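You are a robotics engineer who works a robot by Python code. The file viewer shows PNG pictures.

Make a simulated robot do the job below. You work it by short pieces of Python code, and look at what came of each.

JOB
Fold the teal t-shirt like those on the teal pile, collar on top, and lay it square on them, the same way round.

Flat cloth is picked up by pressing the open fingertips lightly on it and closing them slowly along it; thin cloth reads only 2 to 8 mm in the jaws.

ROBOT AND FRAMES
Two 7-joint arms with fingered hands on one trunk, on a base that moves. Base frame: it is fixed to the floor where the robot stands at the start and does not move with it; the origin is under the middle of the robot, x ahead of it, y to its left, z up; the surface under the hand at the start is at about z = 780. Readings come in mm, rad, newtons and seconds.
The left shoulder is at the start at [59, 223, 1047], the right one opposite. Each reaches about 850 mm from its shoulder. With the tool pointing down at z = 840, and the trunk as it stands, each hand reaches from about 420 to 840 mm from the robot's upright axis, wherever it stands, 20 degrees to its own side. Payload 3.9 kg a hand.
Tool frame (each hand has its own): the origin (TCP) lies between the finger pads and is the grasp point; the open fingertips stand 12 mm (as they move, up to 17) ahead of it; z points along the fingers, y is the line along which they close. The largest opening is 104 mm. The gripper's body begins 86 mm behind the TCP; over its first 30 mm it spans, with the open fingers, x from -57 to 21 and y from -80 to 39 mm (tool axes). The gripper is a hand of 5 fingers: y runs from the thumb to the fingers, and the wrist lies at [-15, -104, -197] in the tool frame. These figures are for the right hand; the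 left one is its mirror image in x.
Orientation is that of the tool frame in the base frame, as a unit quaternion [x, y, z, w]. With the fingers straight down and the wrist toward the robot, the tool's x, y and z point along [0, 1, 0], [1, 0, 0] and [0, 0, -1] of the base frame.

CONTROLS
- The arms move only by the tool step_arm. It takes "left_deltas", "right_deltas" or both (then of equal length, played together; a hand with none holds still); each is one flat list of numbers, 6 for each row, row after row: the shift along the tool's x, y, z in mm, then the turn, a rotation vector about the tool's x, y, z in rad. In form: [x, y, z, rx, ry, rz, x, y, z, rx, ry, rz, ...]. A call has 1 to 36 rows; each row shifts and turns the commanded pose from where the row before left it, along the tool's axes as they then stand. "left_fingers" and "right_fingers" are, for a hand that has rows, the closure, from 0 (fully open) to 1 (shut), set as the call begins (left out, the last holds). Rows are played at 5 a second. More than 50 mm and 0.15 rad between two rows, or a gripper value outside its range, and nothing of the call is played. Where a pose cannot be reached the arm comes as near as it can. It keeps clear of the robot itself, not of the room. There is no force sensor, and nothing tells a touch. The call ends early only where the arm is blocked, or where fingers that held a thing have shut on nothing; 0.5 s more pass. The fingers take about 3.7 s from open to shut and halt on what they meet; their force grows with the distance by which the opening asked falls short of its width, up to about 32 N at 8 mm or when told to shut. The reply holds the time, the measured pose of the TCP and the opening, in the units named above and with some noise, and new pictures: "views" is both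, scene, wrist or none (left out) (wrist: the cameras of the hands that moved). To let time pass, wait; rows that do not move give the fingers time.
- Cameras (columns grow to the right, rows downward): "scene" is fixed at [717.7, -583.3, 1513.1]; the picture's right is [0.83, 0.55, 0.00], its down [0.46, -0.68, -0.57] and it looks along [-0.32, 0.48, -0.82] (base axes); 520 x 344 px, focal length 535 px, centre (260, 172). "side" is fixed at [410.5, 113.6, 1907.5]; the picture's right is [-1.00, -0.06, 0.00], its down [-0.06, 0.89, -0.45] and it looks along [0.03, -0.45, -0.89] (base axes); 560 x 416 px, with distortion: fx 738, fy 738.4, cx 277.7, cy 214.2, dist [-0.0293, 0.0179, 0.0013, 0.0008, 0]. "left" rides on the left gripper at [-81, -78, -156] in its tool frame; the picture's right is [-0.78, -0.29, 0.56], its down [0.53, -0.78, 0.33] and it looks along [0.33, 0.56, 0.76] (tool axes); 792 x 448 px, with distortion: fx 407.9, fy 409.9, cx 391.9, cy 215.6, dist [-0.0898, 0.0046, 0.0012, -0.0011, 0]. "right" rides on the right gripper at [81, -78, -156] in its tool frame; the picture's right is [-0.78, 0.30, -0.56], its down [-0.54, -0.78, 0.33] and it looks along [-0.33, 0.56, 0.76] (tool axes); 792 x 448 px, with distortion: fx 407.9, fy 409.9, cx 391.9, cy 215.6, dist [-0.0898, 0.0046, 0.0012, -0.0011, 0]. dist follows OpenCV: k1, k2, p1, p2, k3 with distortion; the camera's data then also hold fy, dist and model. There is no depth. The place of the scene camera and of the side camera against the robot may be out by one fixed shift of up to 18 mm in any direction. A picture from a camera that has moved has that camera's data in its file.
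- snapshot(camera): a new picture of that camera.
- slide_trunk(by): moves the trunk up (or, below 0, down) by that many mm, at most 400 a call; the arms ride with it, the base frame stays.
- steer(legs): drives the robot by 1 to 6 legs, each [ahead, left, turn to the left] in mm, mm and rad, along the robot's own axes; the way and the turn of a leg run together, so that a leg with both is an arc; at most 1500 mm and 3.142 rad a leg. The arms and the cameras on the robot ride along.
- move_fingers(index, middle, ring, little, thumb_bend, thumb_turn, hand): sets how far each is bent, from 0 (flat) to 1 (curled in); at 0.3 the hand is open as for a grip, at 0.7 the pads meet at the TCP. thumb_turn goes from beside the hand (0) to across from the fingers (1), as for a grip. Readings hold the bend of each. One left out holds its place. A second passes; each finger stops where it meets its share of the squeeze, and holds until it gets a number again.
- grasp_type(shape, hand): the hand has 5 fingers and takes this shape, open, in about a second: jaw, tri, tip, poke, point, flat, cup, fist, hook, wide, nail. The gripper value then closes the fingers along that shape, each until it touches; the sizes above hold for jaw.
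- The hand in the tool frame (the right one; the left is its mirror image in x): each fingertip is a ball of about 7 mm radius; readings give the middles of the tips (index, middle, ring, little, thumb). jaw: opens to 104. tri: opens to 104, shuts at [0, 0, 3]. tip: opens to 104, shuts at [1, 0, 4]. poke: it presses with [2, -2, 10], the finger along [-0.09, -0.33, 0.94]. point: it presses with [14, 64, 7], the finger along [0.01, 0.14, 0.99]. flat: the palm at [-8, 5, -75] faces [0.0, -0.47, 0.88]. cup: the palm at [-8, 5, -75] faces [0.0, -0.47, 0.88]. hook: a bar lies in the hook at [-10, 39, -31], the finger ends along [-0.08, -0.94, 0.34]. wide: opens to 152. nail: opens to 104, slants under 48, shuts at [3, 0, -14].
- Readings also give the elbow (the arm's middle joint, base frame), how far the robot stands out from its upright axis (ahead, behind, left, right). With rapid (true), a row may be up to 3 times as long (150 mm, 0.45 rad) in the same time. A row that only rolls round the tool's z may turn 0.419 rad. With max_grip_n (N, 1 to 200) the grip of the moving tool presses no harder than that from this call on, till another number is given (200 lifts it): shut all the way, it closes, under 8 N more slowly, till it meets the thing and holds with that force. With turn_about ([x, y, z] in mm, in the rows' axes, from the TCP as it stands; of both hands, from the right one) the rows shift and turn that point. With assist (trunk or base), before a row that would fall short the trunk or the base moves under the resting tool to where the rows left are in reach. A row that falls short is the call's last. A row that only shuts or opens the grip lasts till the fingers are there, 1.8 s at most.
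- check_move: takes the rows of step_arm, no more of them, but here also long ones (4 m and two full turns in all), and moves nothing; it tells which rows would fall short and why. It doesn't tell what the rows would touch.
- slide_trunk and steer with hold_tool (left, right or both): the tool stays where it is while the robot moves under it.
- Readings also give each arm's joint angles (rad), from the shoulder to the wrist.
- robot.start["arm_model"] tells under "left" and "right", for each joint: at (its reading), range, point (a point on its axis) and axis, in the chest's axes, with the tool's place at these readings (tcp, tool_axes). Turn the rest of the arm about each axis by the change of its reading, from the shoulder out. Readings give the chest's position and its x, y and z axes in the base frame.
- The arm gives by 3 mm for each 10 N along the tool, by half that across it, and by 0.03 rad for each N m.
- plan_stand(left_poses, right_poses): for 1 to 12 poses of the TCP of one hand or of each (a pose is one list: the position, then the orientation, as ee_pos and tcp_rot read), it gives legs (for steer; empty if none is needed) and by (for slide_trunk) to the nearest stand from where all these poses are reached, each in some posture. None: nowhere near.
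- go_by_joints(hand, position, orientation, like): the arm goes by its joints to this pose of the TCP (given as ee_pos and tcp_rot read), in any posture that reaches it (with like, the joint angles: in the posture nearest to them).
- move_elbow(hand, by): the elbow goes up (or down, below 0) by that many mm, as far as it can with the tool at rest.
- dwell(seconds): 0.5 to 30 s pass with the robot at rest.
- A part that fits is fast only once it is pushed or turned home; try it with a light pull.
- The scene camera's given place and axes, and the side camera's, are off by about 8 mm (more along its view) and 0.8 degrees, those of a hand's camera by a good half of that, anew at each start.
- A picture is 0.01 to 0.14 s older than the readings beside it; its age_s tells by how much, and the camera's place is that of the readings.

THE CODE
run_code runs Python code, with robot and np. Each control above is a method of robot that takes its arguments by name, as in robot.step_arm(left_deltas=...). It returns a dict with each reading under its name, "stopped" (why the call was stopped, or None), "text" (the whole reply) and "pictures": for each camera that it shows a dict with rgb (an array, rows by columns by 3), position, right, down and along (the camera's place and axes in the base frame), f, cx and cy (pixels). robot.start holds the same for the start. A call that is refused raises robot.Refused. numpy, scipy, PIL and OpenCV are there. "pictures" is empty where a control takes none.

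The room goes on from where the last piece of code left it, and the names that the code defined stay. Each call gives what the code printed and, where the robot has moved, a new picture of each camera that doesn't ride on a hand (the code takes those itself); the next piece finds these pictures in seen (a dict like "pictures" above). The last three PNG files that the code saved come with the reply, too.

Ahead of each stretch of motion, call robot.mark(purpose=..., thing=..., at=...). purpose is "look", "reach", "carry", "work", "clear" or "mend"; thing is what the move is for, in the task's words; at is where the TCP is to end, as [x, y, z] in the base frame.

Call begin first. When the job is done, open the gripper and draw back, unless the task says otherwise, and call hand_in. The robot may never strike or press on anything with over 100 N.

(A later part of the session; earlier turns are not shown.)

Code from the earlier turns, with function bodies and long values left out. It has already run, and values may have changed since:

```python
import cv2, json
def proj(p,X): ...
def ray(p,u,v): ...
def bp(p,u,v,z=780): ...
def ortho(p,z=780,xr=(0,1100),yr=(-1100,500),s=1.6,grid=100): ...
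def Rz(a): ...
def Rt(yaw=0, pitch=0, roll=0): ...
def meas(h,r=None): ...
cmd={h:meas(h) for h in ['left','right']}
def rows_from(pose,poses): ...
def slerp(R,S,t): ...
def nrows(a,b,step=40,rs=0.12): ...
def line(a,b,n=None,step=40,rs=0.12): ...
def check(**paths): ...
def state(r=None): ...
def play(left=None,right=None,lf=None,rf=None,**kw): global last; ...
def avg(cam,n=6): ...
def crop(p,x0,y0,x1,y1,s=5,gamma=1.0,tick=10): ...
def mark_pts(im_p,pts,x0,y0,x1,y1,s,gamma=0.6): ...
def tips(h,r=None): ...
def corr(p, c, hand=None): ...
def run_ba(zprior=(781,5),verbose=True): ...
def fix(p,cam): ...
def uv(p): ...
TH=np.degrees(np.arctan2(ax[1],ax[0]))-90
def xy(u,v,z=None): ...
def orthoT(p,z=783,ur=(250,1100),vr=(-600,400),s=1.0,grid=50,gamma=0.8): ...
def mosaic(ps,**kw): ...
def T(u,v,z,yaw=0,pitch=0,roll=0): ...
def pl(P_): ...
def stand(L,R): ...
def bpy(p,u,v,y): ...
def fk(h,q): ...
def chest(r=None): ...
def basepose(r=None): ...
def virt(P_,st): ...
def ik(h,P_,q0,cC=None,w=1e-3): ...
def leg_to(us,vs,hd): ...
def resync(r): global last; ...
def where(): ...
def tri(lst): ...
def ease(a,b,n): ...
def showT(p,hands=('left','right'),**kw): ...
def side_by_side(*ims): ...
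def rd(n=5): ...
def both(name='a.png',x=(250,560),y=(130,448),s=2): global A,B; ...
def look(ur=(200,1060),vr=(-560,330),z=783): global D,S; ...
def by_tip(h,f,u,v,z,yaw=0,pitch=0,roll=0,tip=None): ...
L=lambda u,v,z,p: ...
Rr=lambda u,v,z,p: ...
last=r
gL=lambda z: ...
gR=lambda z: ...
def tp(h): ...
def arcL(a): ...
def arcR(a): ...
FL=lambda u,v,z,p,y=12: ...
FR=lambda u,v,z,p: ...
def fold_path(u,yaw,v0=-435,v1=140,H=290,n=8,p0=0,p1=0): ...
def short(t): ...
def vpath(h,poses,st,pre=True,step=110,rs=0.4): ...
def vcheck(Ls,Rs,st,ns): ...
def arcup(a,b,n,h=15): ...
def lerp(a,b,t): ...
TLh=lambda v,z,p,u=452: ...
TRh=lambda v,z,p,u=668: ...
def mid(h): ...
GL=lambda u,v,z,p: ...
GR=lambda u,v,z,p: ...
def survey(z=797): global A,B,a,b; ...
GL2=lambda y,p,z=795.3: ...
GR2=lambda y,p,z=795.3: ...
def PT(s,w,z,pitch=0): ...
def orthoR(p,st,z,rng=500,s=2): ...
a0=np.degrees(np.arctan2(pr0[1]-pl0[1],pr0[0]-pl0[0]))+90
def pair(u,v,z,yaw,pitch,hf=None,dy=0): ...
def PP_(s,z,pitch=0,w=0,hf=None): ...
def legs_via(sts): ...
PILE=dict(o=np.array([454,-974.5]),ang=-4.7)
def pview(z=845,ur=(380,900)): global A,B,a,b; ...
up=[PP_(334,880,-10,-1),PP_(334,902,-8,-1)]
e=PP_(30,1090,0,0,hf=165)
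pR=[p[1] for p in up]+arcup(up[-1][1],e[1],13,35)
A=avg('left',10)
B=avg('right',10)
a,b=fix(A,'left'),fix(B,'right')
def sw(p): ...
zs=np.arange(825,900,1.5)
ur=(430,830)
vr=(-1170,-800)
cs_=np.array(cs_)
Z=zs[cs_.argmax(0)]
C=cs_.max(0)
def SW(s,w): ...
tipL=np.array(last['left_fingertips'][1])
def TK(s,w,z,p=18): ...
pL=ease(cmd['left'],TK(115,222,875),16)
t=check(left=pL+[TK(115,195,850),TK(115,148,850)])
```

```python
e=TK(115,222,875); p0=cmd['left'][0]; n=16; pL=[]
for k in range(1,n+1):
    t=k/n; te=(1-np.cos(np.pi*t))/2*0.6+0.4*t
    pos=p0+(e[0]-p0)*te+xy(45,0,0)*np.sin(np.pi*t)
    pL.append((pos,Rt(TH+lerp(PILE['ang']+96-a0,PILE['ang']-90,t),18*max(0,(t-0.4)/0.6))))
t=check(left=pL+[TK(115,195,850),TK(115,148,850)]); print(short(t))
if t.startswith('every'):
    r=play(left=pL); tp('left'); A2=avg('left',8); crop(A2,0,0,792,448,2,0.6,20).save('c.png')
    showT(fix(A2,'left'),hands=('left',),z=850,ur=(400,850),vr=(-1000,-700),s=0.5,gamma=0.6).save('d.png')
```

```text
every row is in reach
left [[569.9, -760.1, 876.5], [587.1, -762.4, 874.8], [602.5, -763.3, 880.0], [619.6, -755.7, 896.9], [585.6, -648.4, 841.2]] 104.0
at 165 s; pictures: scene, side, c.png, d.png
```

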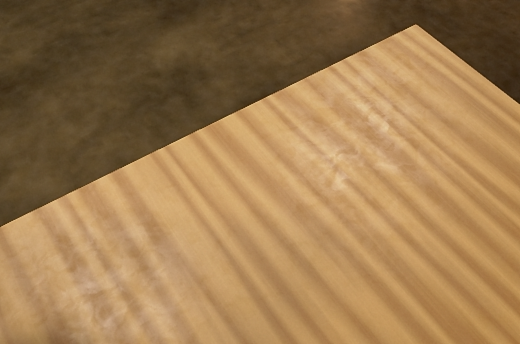

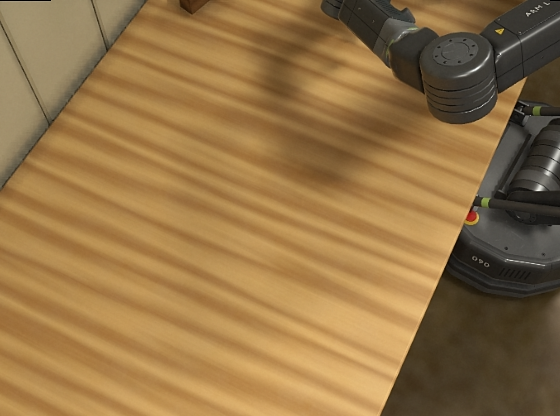

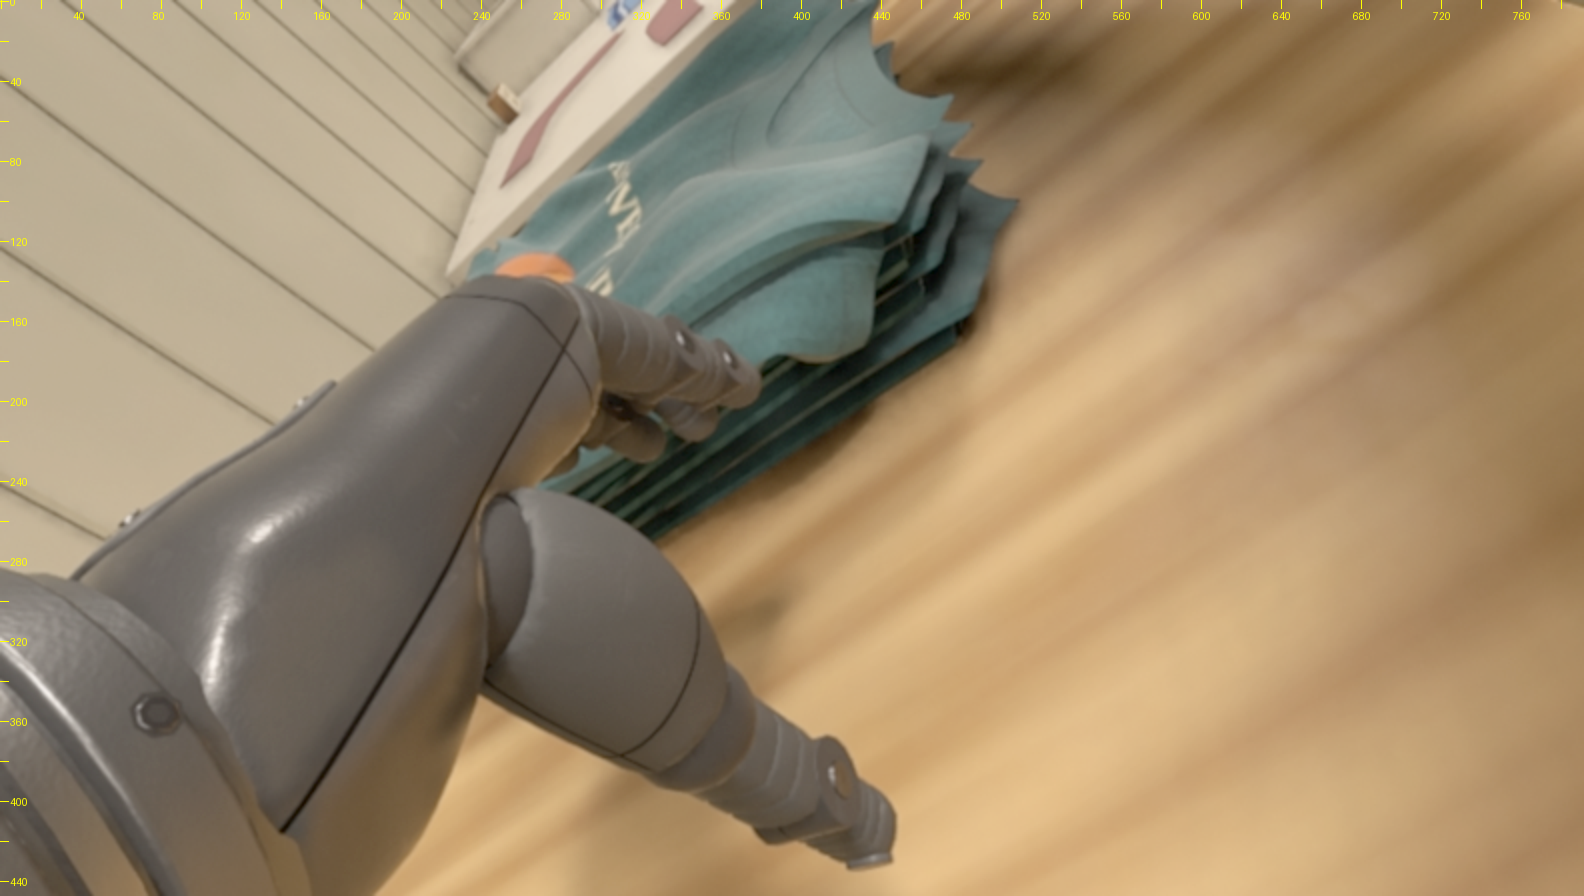

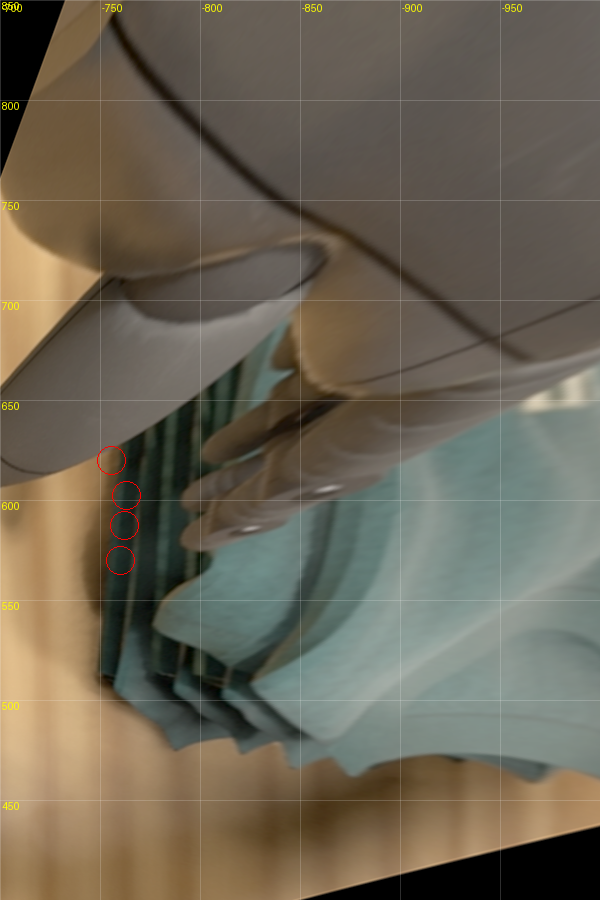

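```python
a2=fix(A2,'left')
for n,p,q in [('corner',(489,271),(422,177)),('corner2',(489,271),(405,179)),('front',(520,294),(441,124)),('shoulder',(538,317),(442,111)),('tip',(628,322),(475,47))]:
    x,e=tri([(a,*p),(a2,*q)]); print(n,x,sw(x),e)
im=crop(A2,300,20,530,250,6,0.55); im.save('c.png')
```

```text
corner [ 564.  -811.9  834.1] [ 96. 171.] [np.float64(14.6), np.float64(14.6)]
corner2 [ 568.8 -813.   838.2] [101. 170.] [np.float64(8.6), np.float64(8.6)]
front [ 526.  -827.5  846.7] [ 60. 152.] [np.float64(9.1), np.float64(9.1)]
shoulder [ 509.  -830.8  848.6] [ 43. 148.] [np.float64(2.4), np.float64(2.4)]
tip [ 460.4 -893.7  842.8] [-0. 81.] [np.float64(0.3), np.float64(0.3)]
at 165 s; pictures: c.png
```

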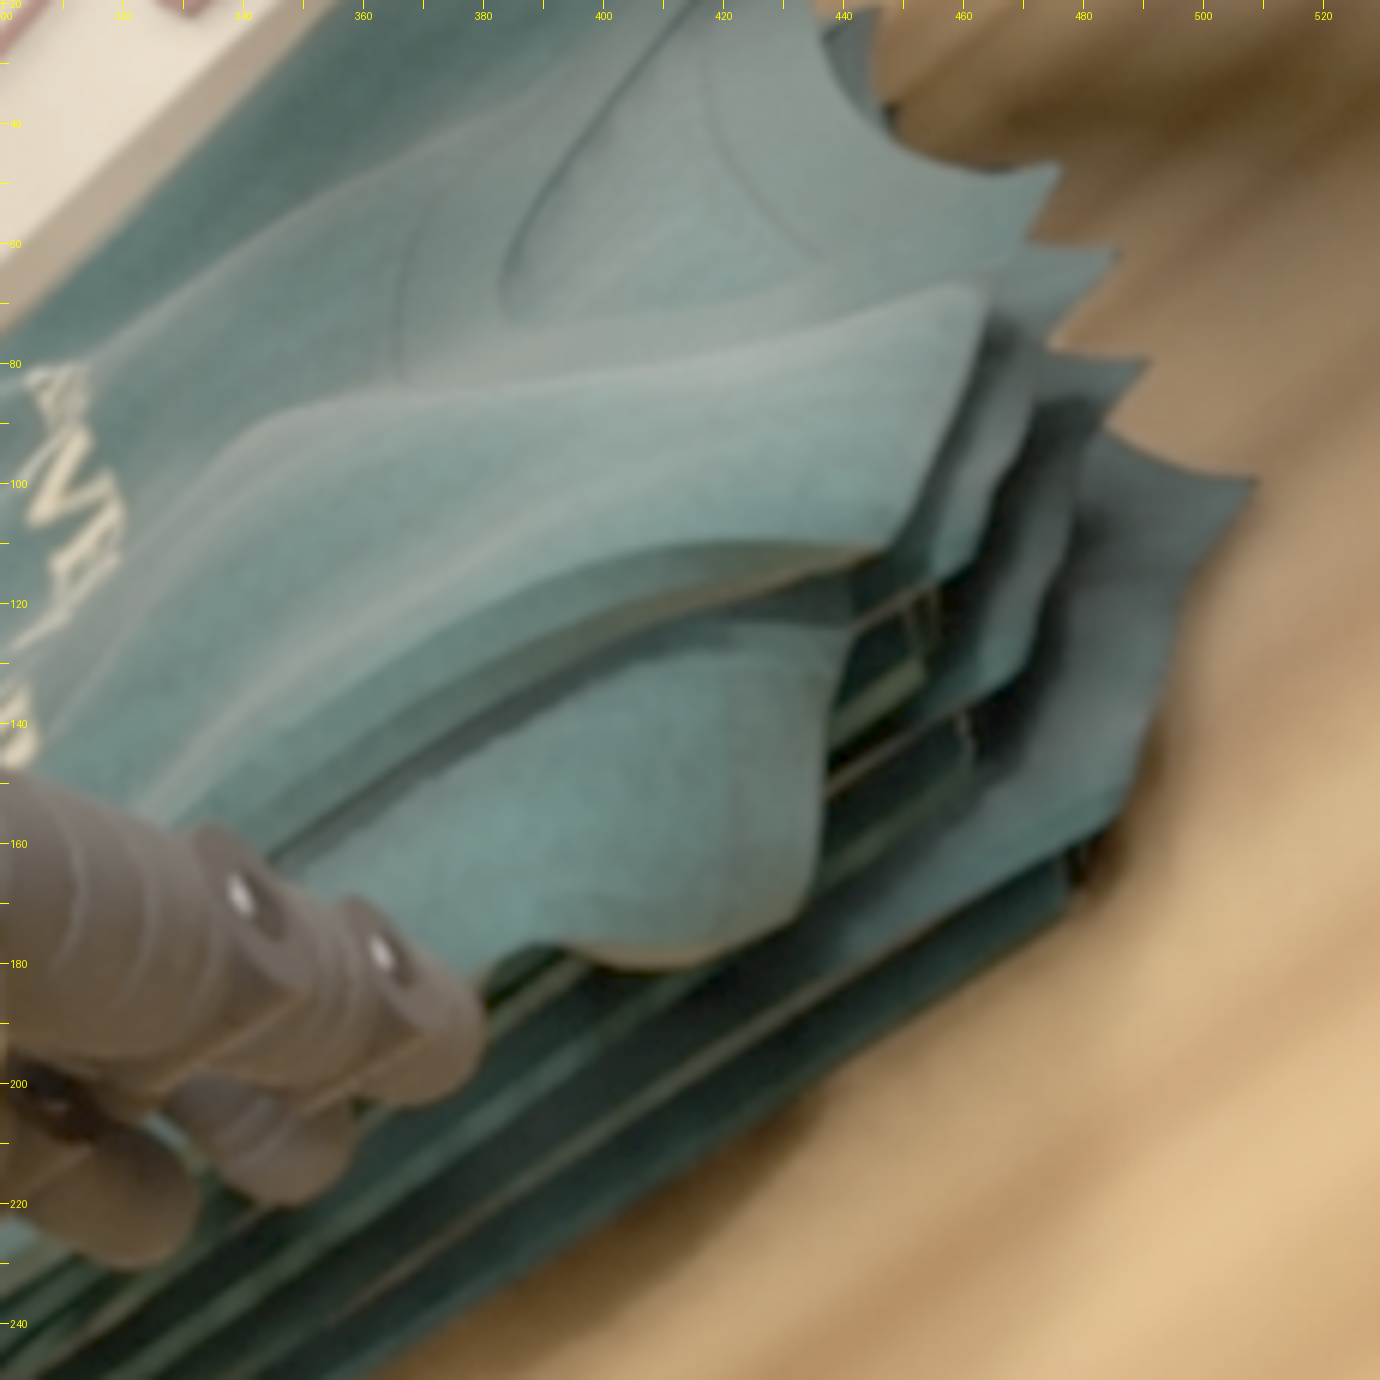

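```python
ks=[(108,214,858,19),(99,204,843,20),(94,194,835,20),(93,184,835,20),(93,175,837,20),(93,167,840,20),(93,160,843,20),(93,154,846,20),(93,149,848,20),(93,147,849,20)]
pL=[TK(*k) for k in ks]; back=[TK(93,w,z,20) for w,z in ((152,849),(162,850),(178,854),(198,864),(218,878))]
t=check(left=pL+back); print(short(t))
if t.startswith('every'):
    r=play(left=pL+back); tp('left'); A3_=avg('left',8); B=avg('right',4)
    crop(A3_,260,0,520,260,5,0.55).save('c.png')
    orthoT(fix(B,'right'),z=855,ur=(380,900),vr=(-1260,-740),s=0.7,gamma=0.6).save('d.png')
```

```text
every row is in reach
left [[547.9, -762.2, 879.7], [565.0, -764.4, 877.9], [580.5, -765.2, 883.1], [597.7, -757.0, 899.6], [563.1, -651.7, 840.5]] 104.0
at 172 s; pictures: scene, side, c.png, d.png
```

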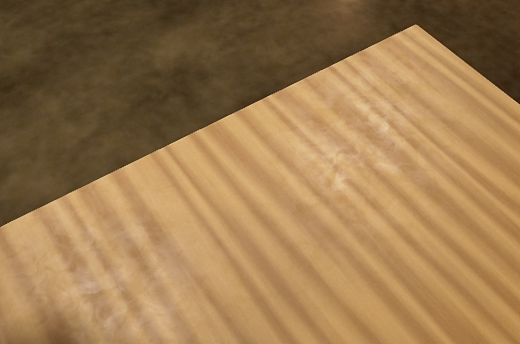

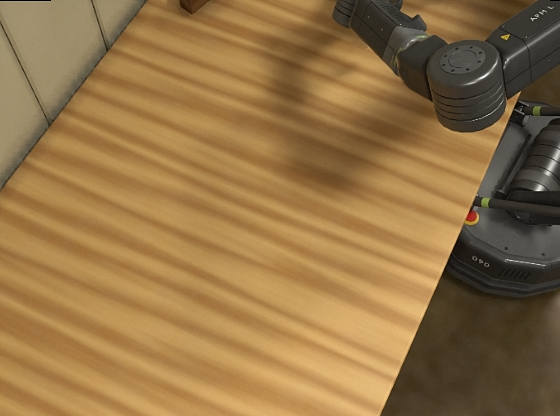

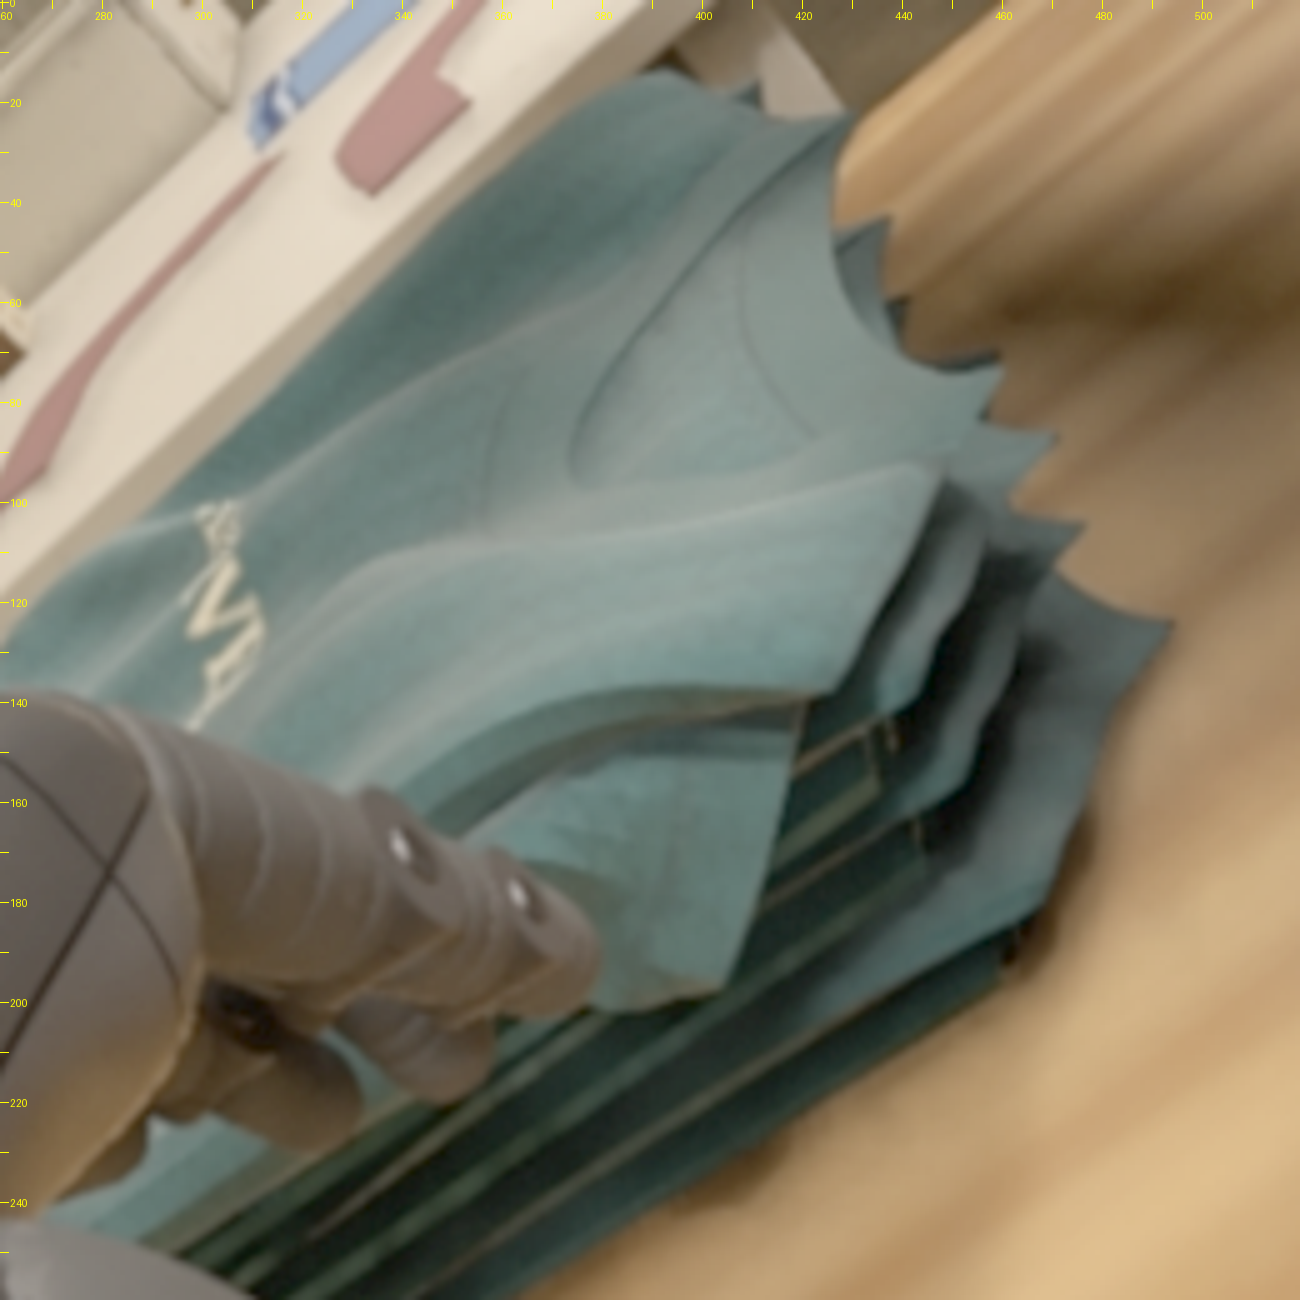

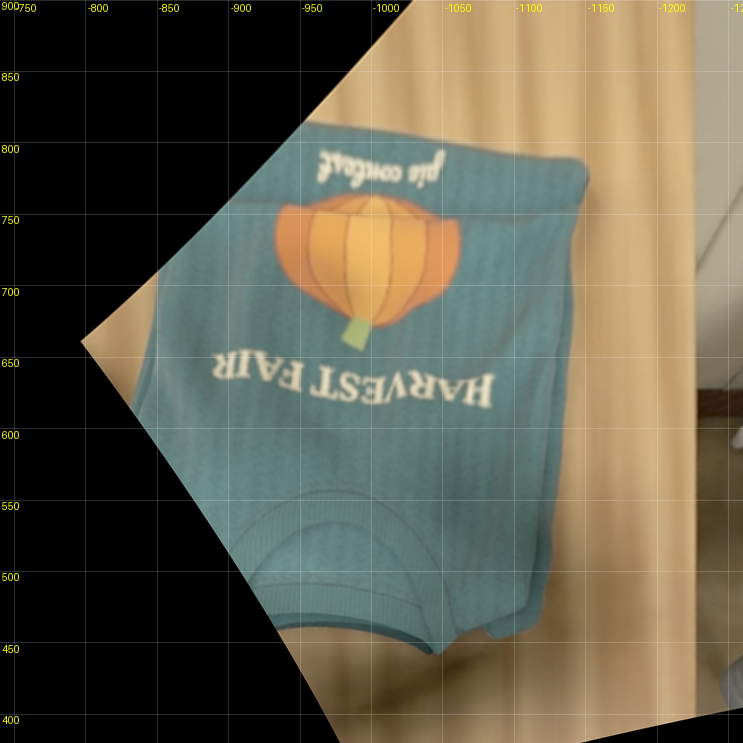

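```python
where()
print(cmd['left'])
print(PP_(30,1090,0,0,hf=165)[0])
print(PILE)
```

```text
stand [ 172.1 -883. ] -5.35 | L [ 558.9 -706.7] 862.4 | R [  471.7 -1141. ] 1091.8
(array([ 238.52830252, -868.89414418,  862.55347666]), array([[ 0.88579379, -0.43609165, -0.15872438],
       [-0.46407904, -0.83237389, -0.30295932],
       [ 0.        ,  0.34202014, -0.93969262]]))
(array([ 141.21425733, -942.15790814, 1090.        ]), array([[ 0.48979107,  0.87183984,  0.        ],
       [ 0.87183984, -0.48979107,  0.        ],
       [ 0.        ,  0.        , -1.        ]]))
{'o': array([ 454. , -974.5]), 'ang': -4.7}
at 172 s; pictures: none, as the robot has not moved
```

```python
print(uv(PP_(30,1090,0,0,hf=165)[0][0]))
a_=cmd['left']
for goal in [PP_(30,1090,0,0,hf=165)[0], PP_(60,1090,0,0,hf=185)[0], T(540,-740,1090,-60,0), T(540,-740,1090,-30,0)]:
    n=16
    ps=[]
    for k in range(1,n+1):
        t=k/n
        s=(1-np.cos(np.pi*t))/2*0.6+0.4*t
        sz=1-(1-s)**1.8
        sxy=s**1.8
        p=a_[0].copy(); p[:2]+=(goal[0][:2]-a_[0][:2])*sxy; p[2]+=(goal[0][2]-a_[0][2])*sz
        p[:2]+= (xy(1,0,0)-xy(0,0,0))[:2]*35*np.sin(np.pi*s)
        ps.append((p,slerp(a_[1],goal[1],s)))
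    try: print(uv(goal[0]).round(), short(check(left=ps)))
    except Exception as e: print(e)
```

```text
[ 497.41897553 -812.51298643]
[ 497. -813.] every row is in reach
[ 529. -795.] every row is in reach
[ 540. -740.] every row is in reach
[ 540. -740.] every row is in reach
at 174 s; pictures: scene, side
```

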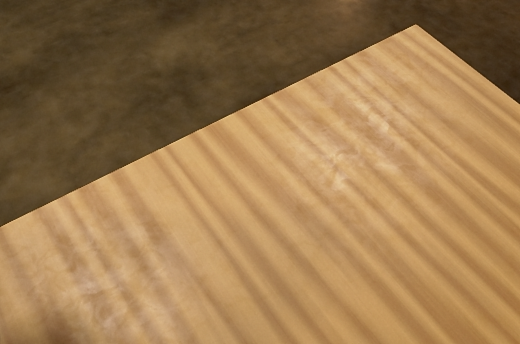

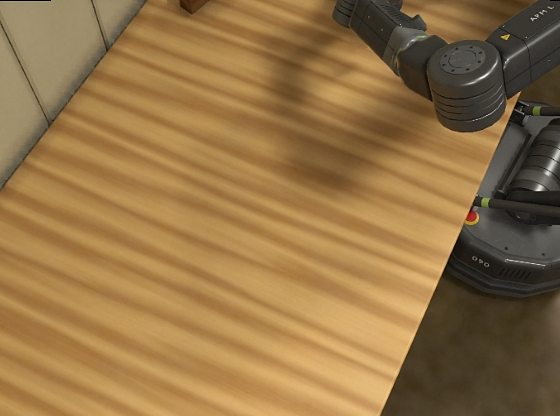

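```python
goal=PP_(30,1090,0,0,hf=165)[0]
n=16; ps=[]
for k in range(1,n+1):
    t=k/n
    s=(1-np.cos(np.pi*t))/2*0.6+0.4*t
    sz=1-(1-s)**1.8
    sxy=s**1.8
    p=a_[0].copy(); p[:2]+=(goal[0][:2]-a_[0][:2])*sxy; p[2]+=(goal[0][2]-a_[0][2])*sz
    p[:2]+= (xy(1,0,0)-xy(0,0,0))[:2]*35*np.sin(np.pi*s)
    ps.append((p,slerp(a_[1],goal[1],s)))
robot.mark(purpose='clear',thing='folded teal t-shirt on the teal pile',at=[float(x) for x in goal[0]])
play(left=ps)
where()
pview(z=850)
```

```text
stand [ 172.1 -883. ] -5.35 | L [ 498.  -813.3] 1090.0 | R [  471.5 -1142.3] 1091.5
at 179 s; pictures: scene, side, c.png, d.png
```

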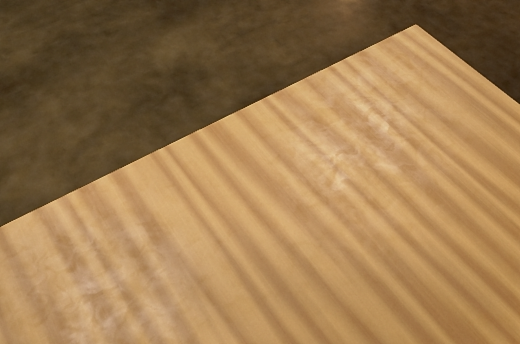

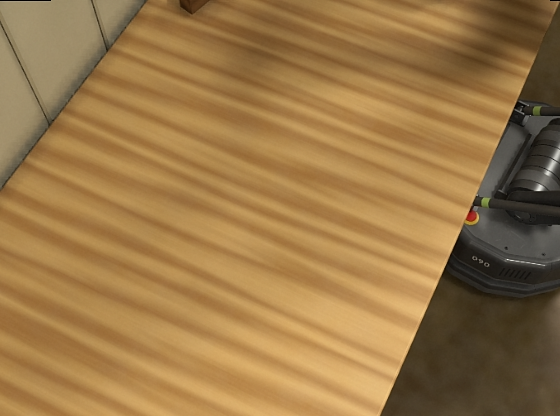

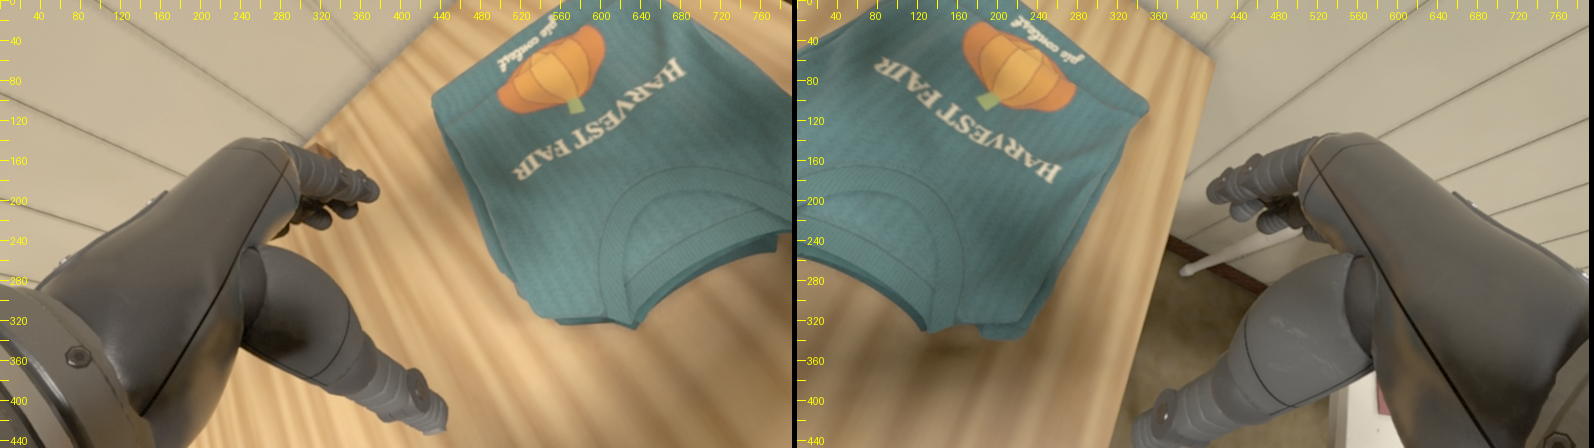

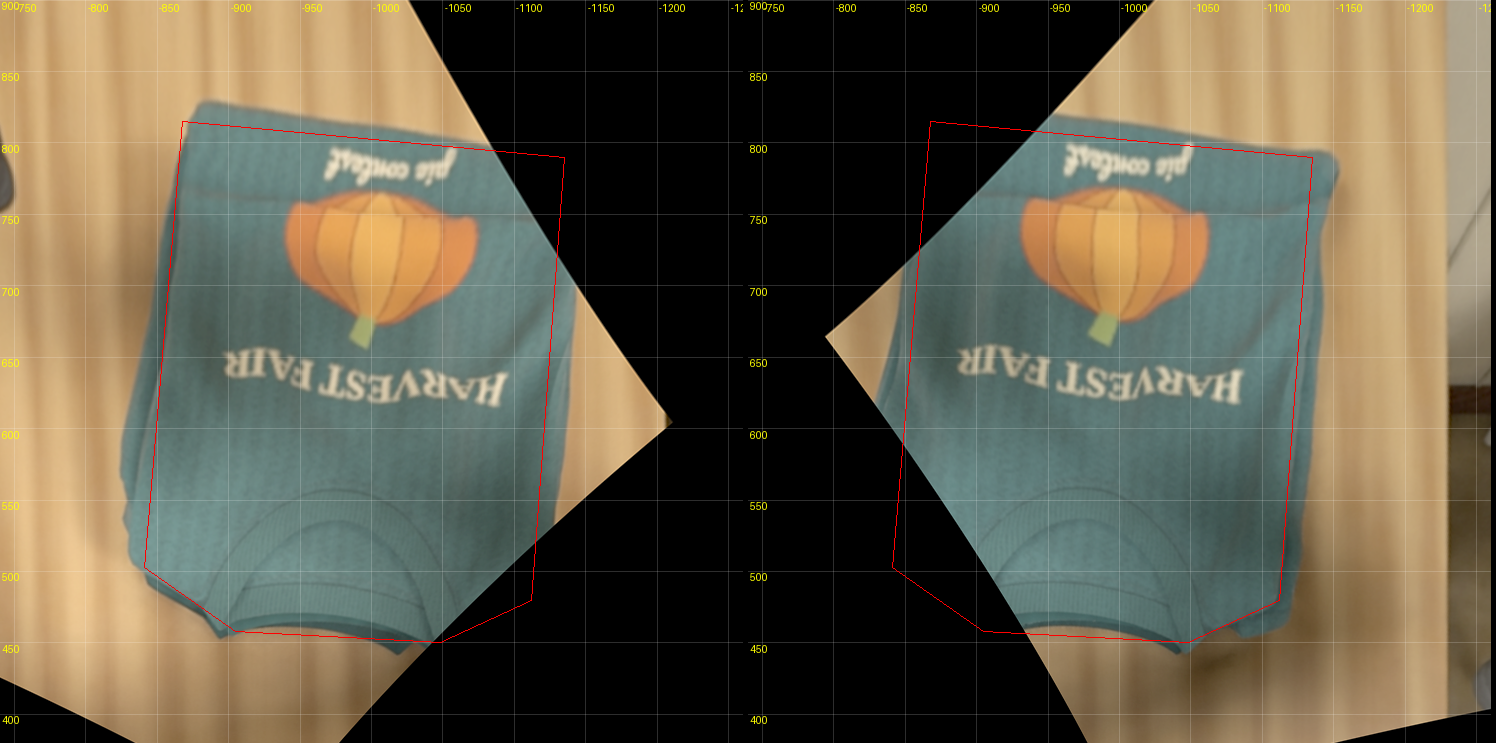

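Request:
hand_in()

```text
Handed in.
```

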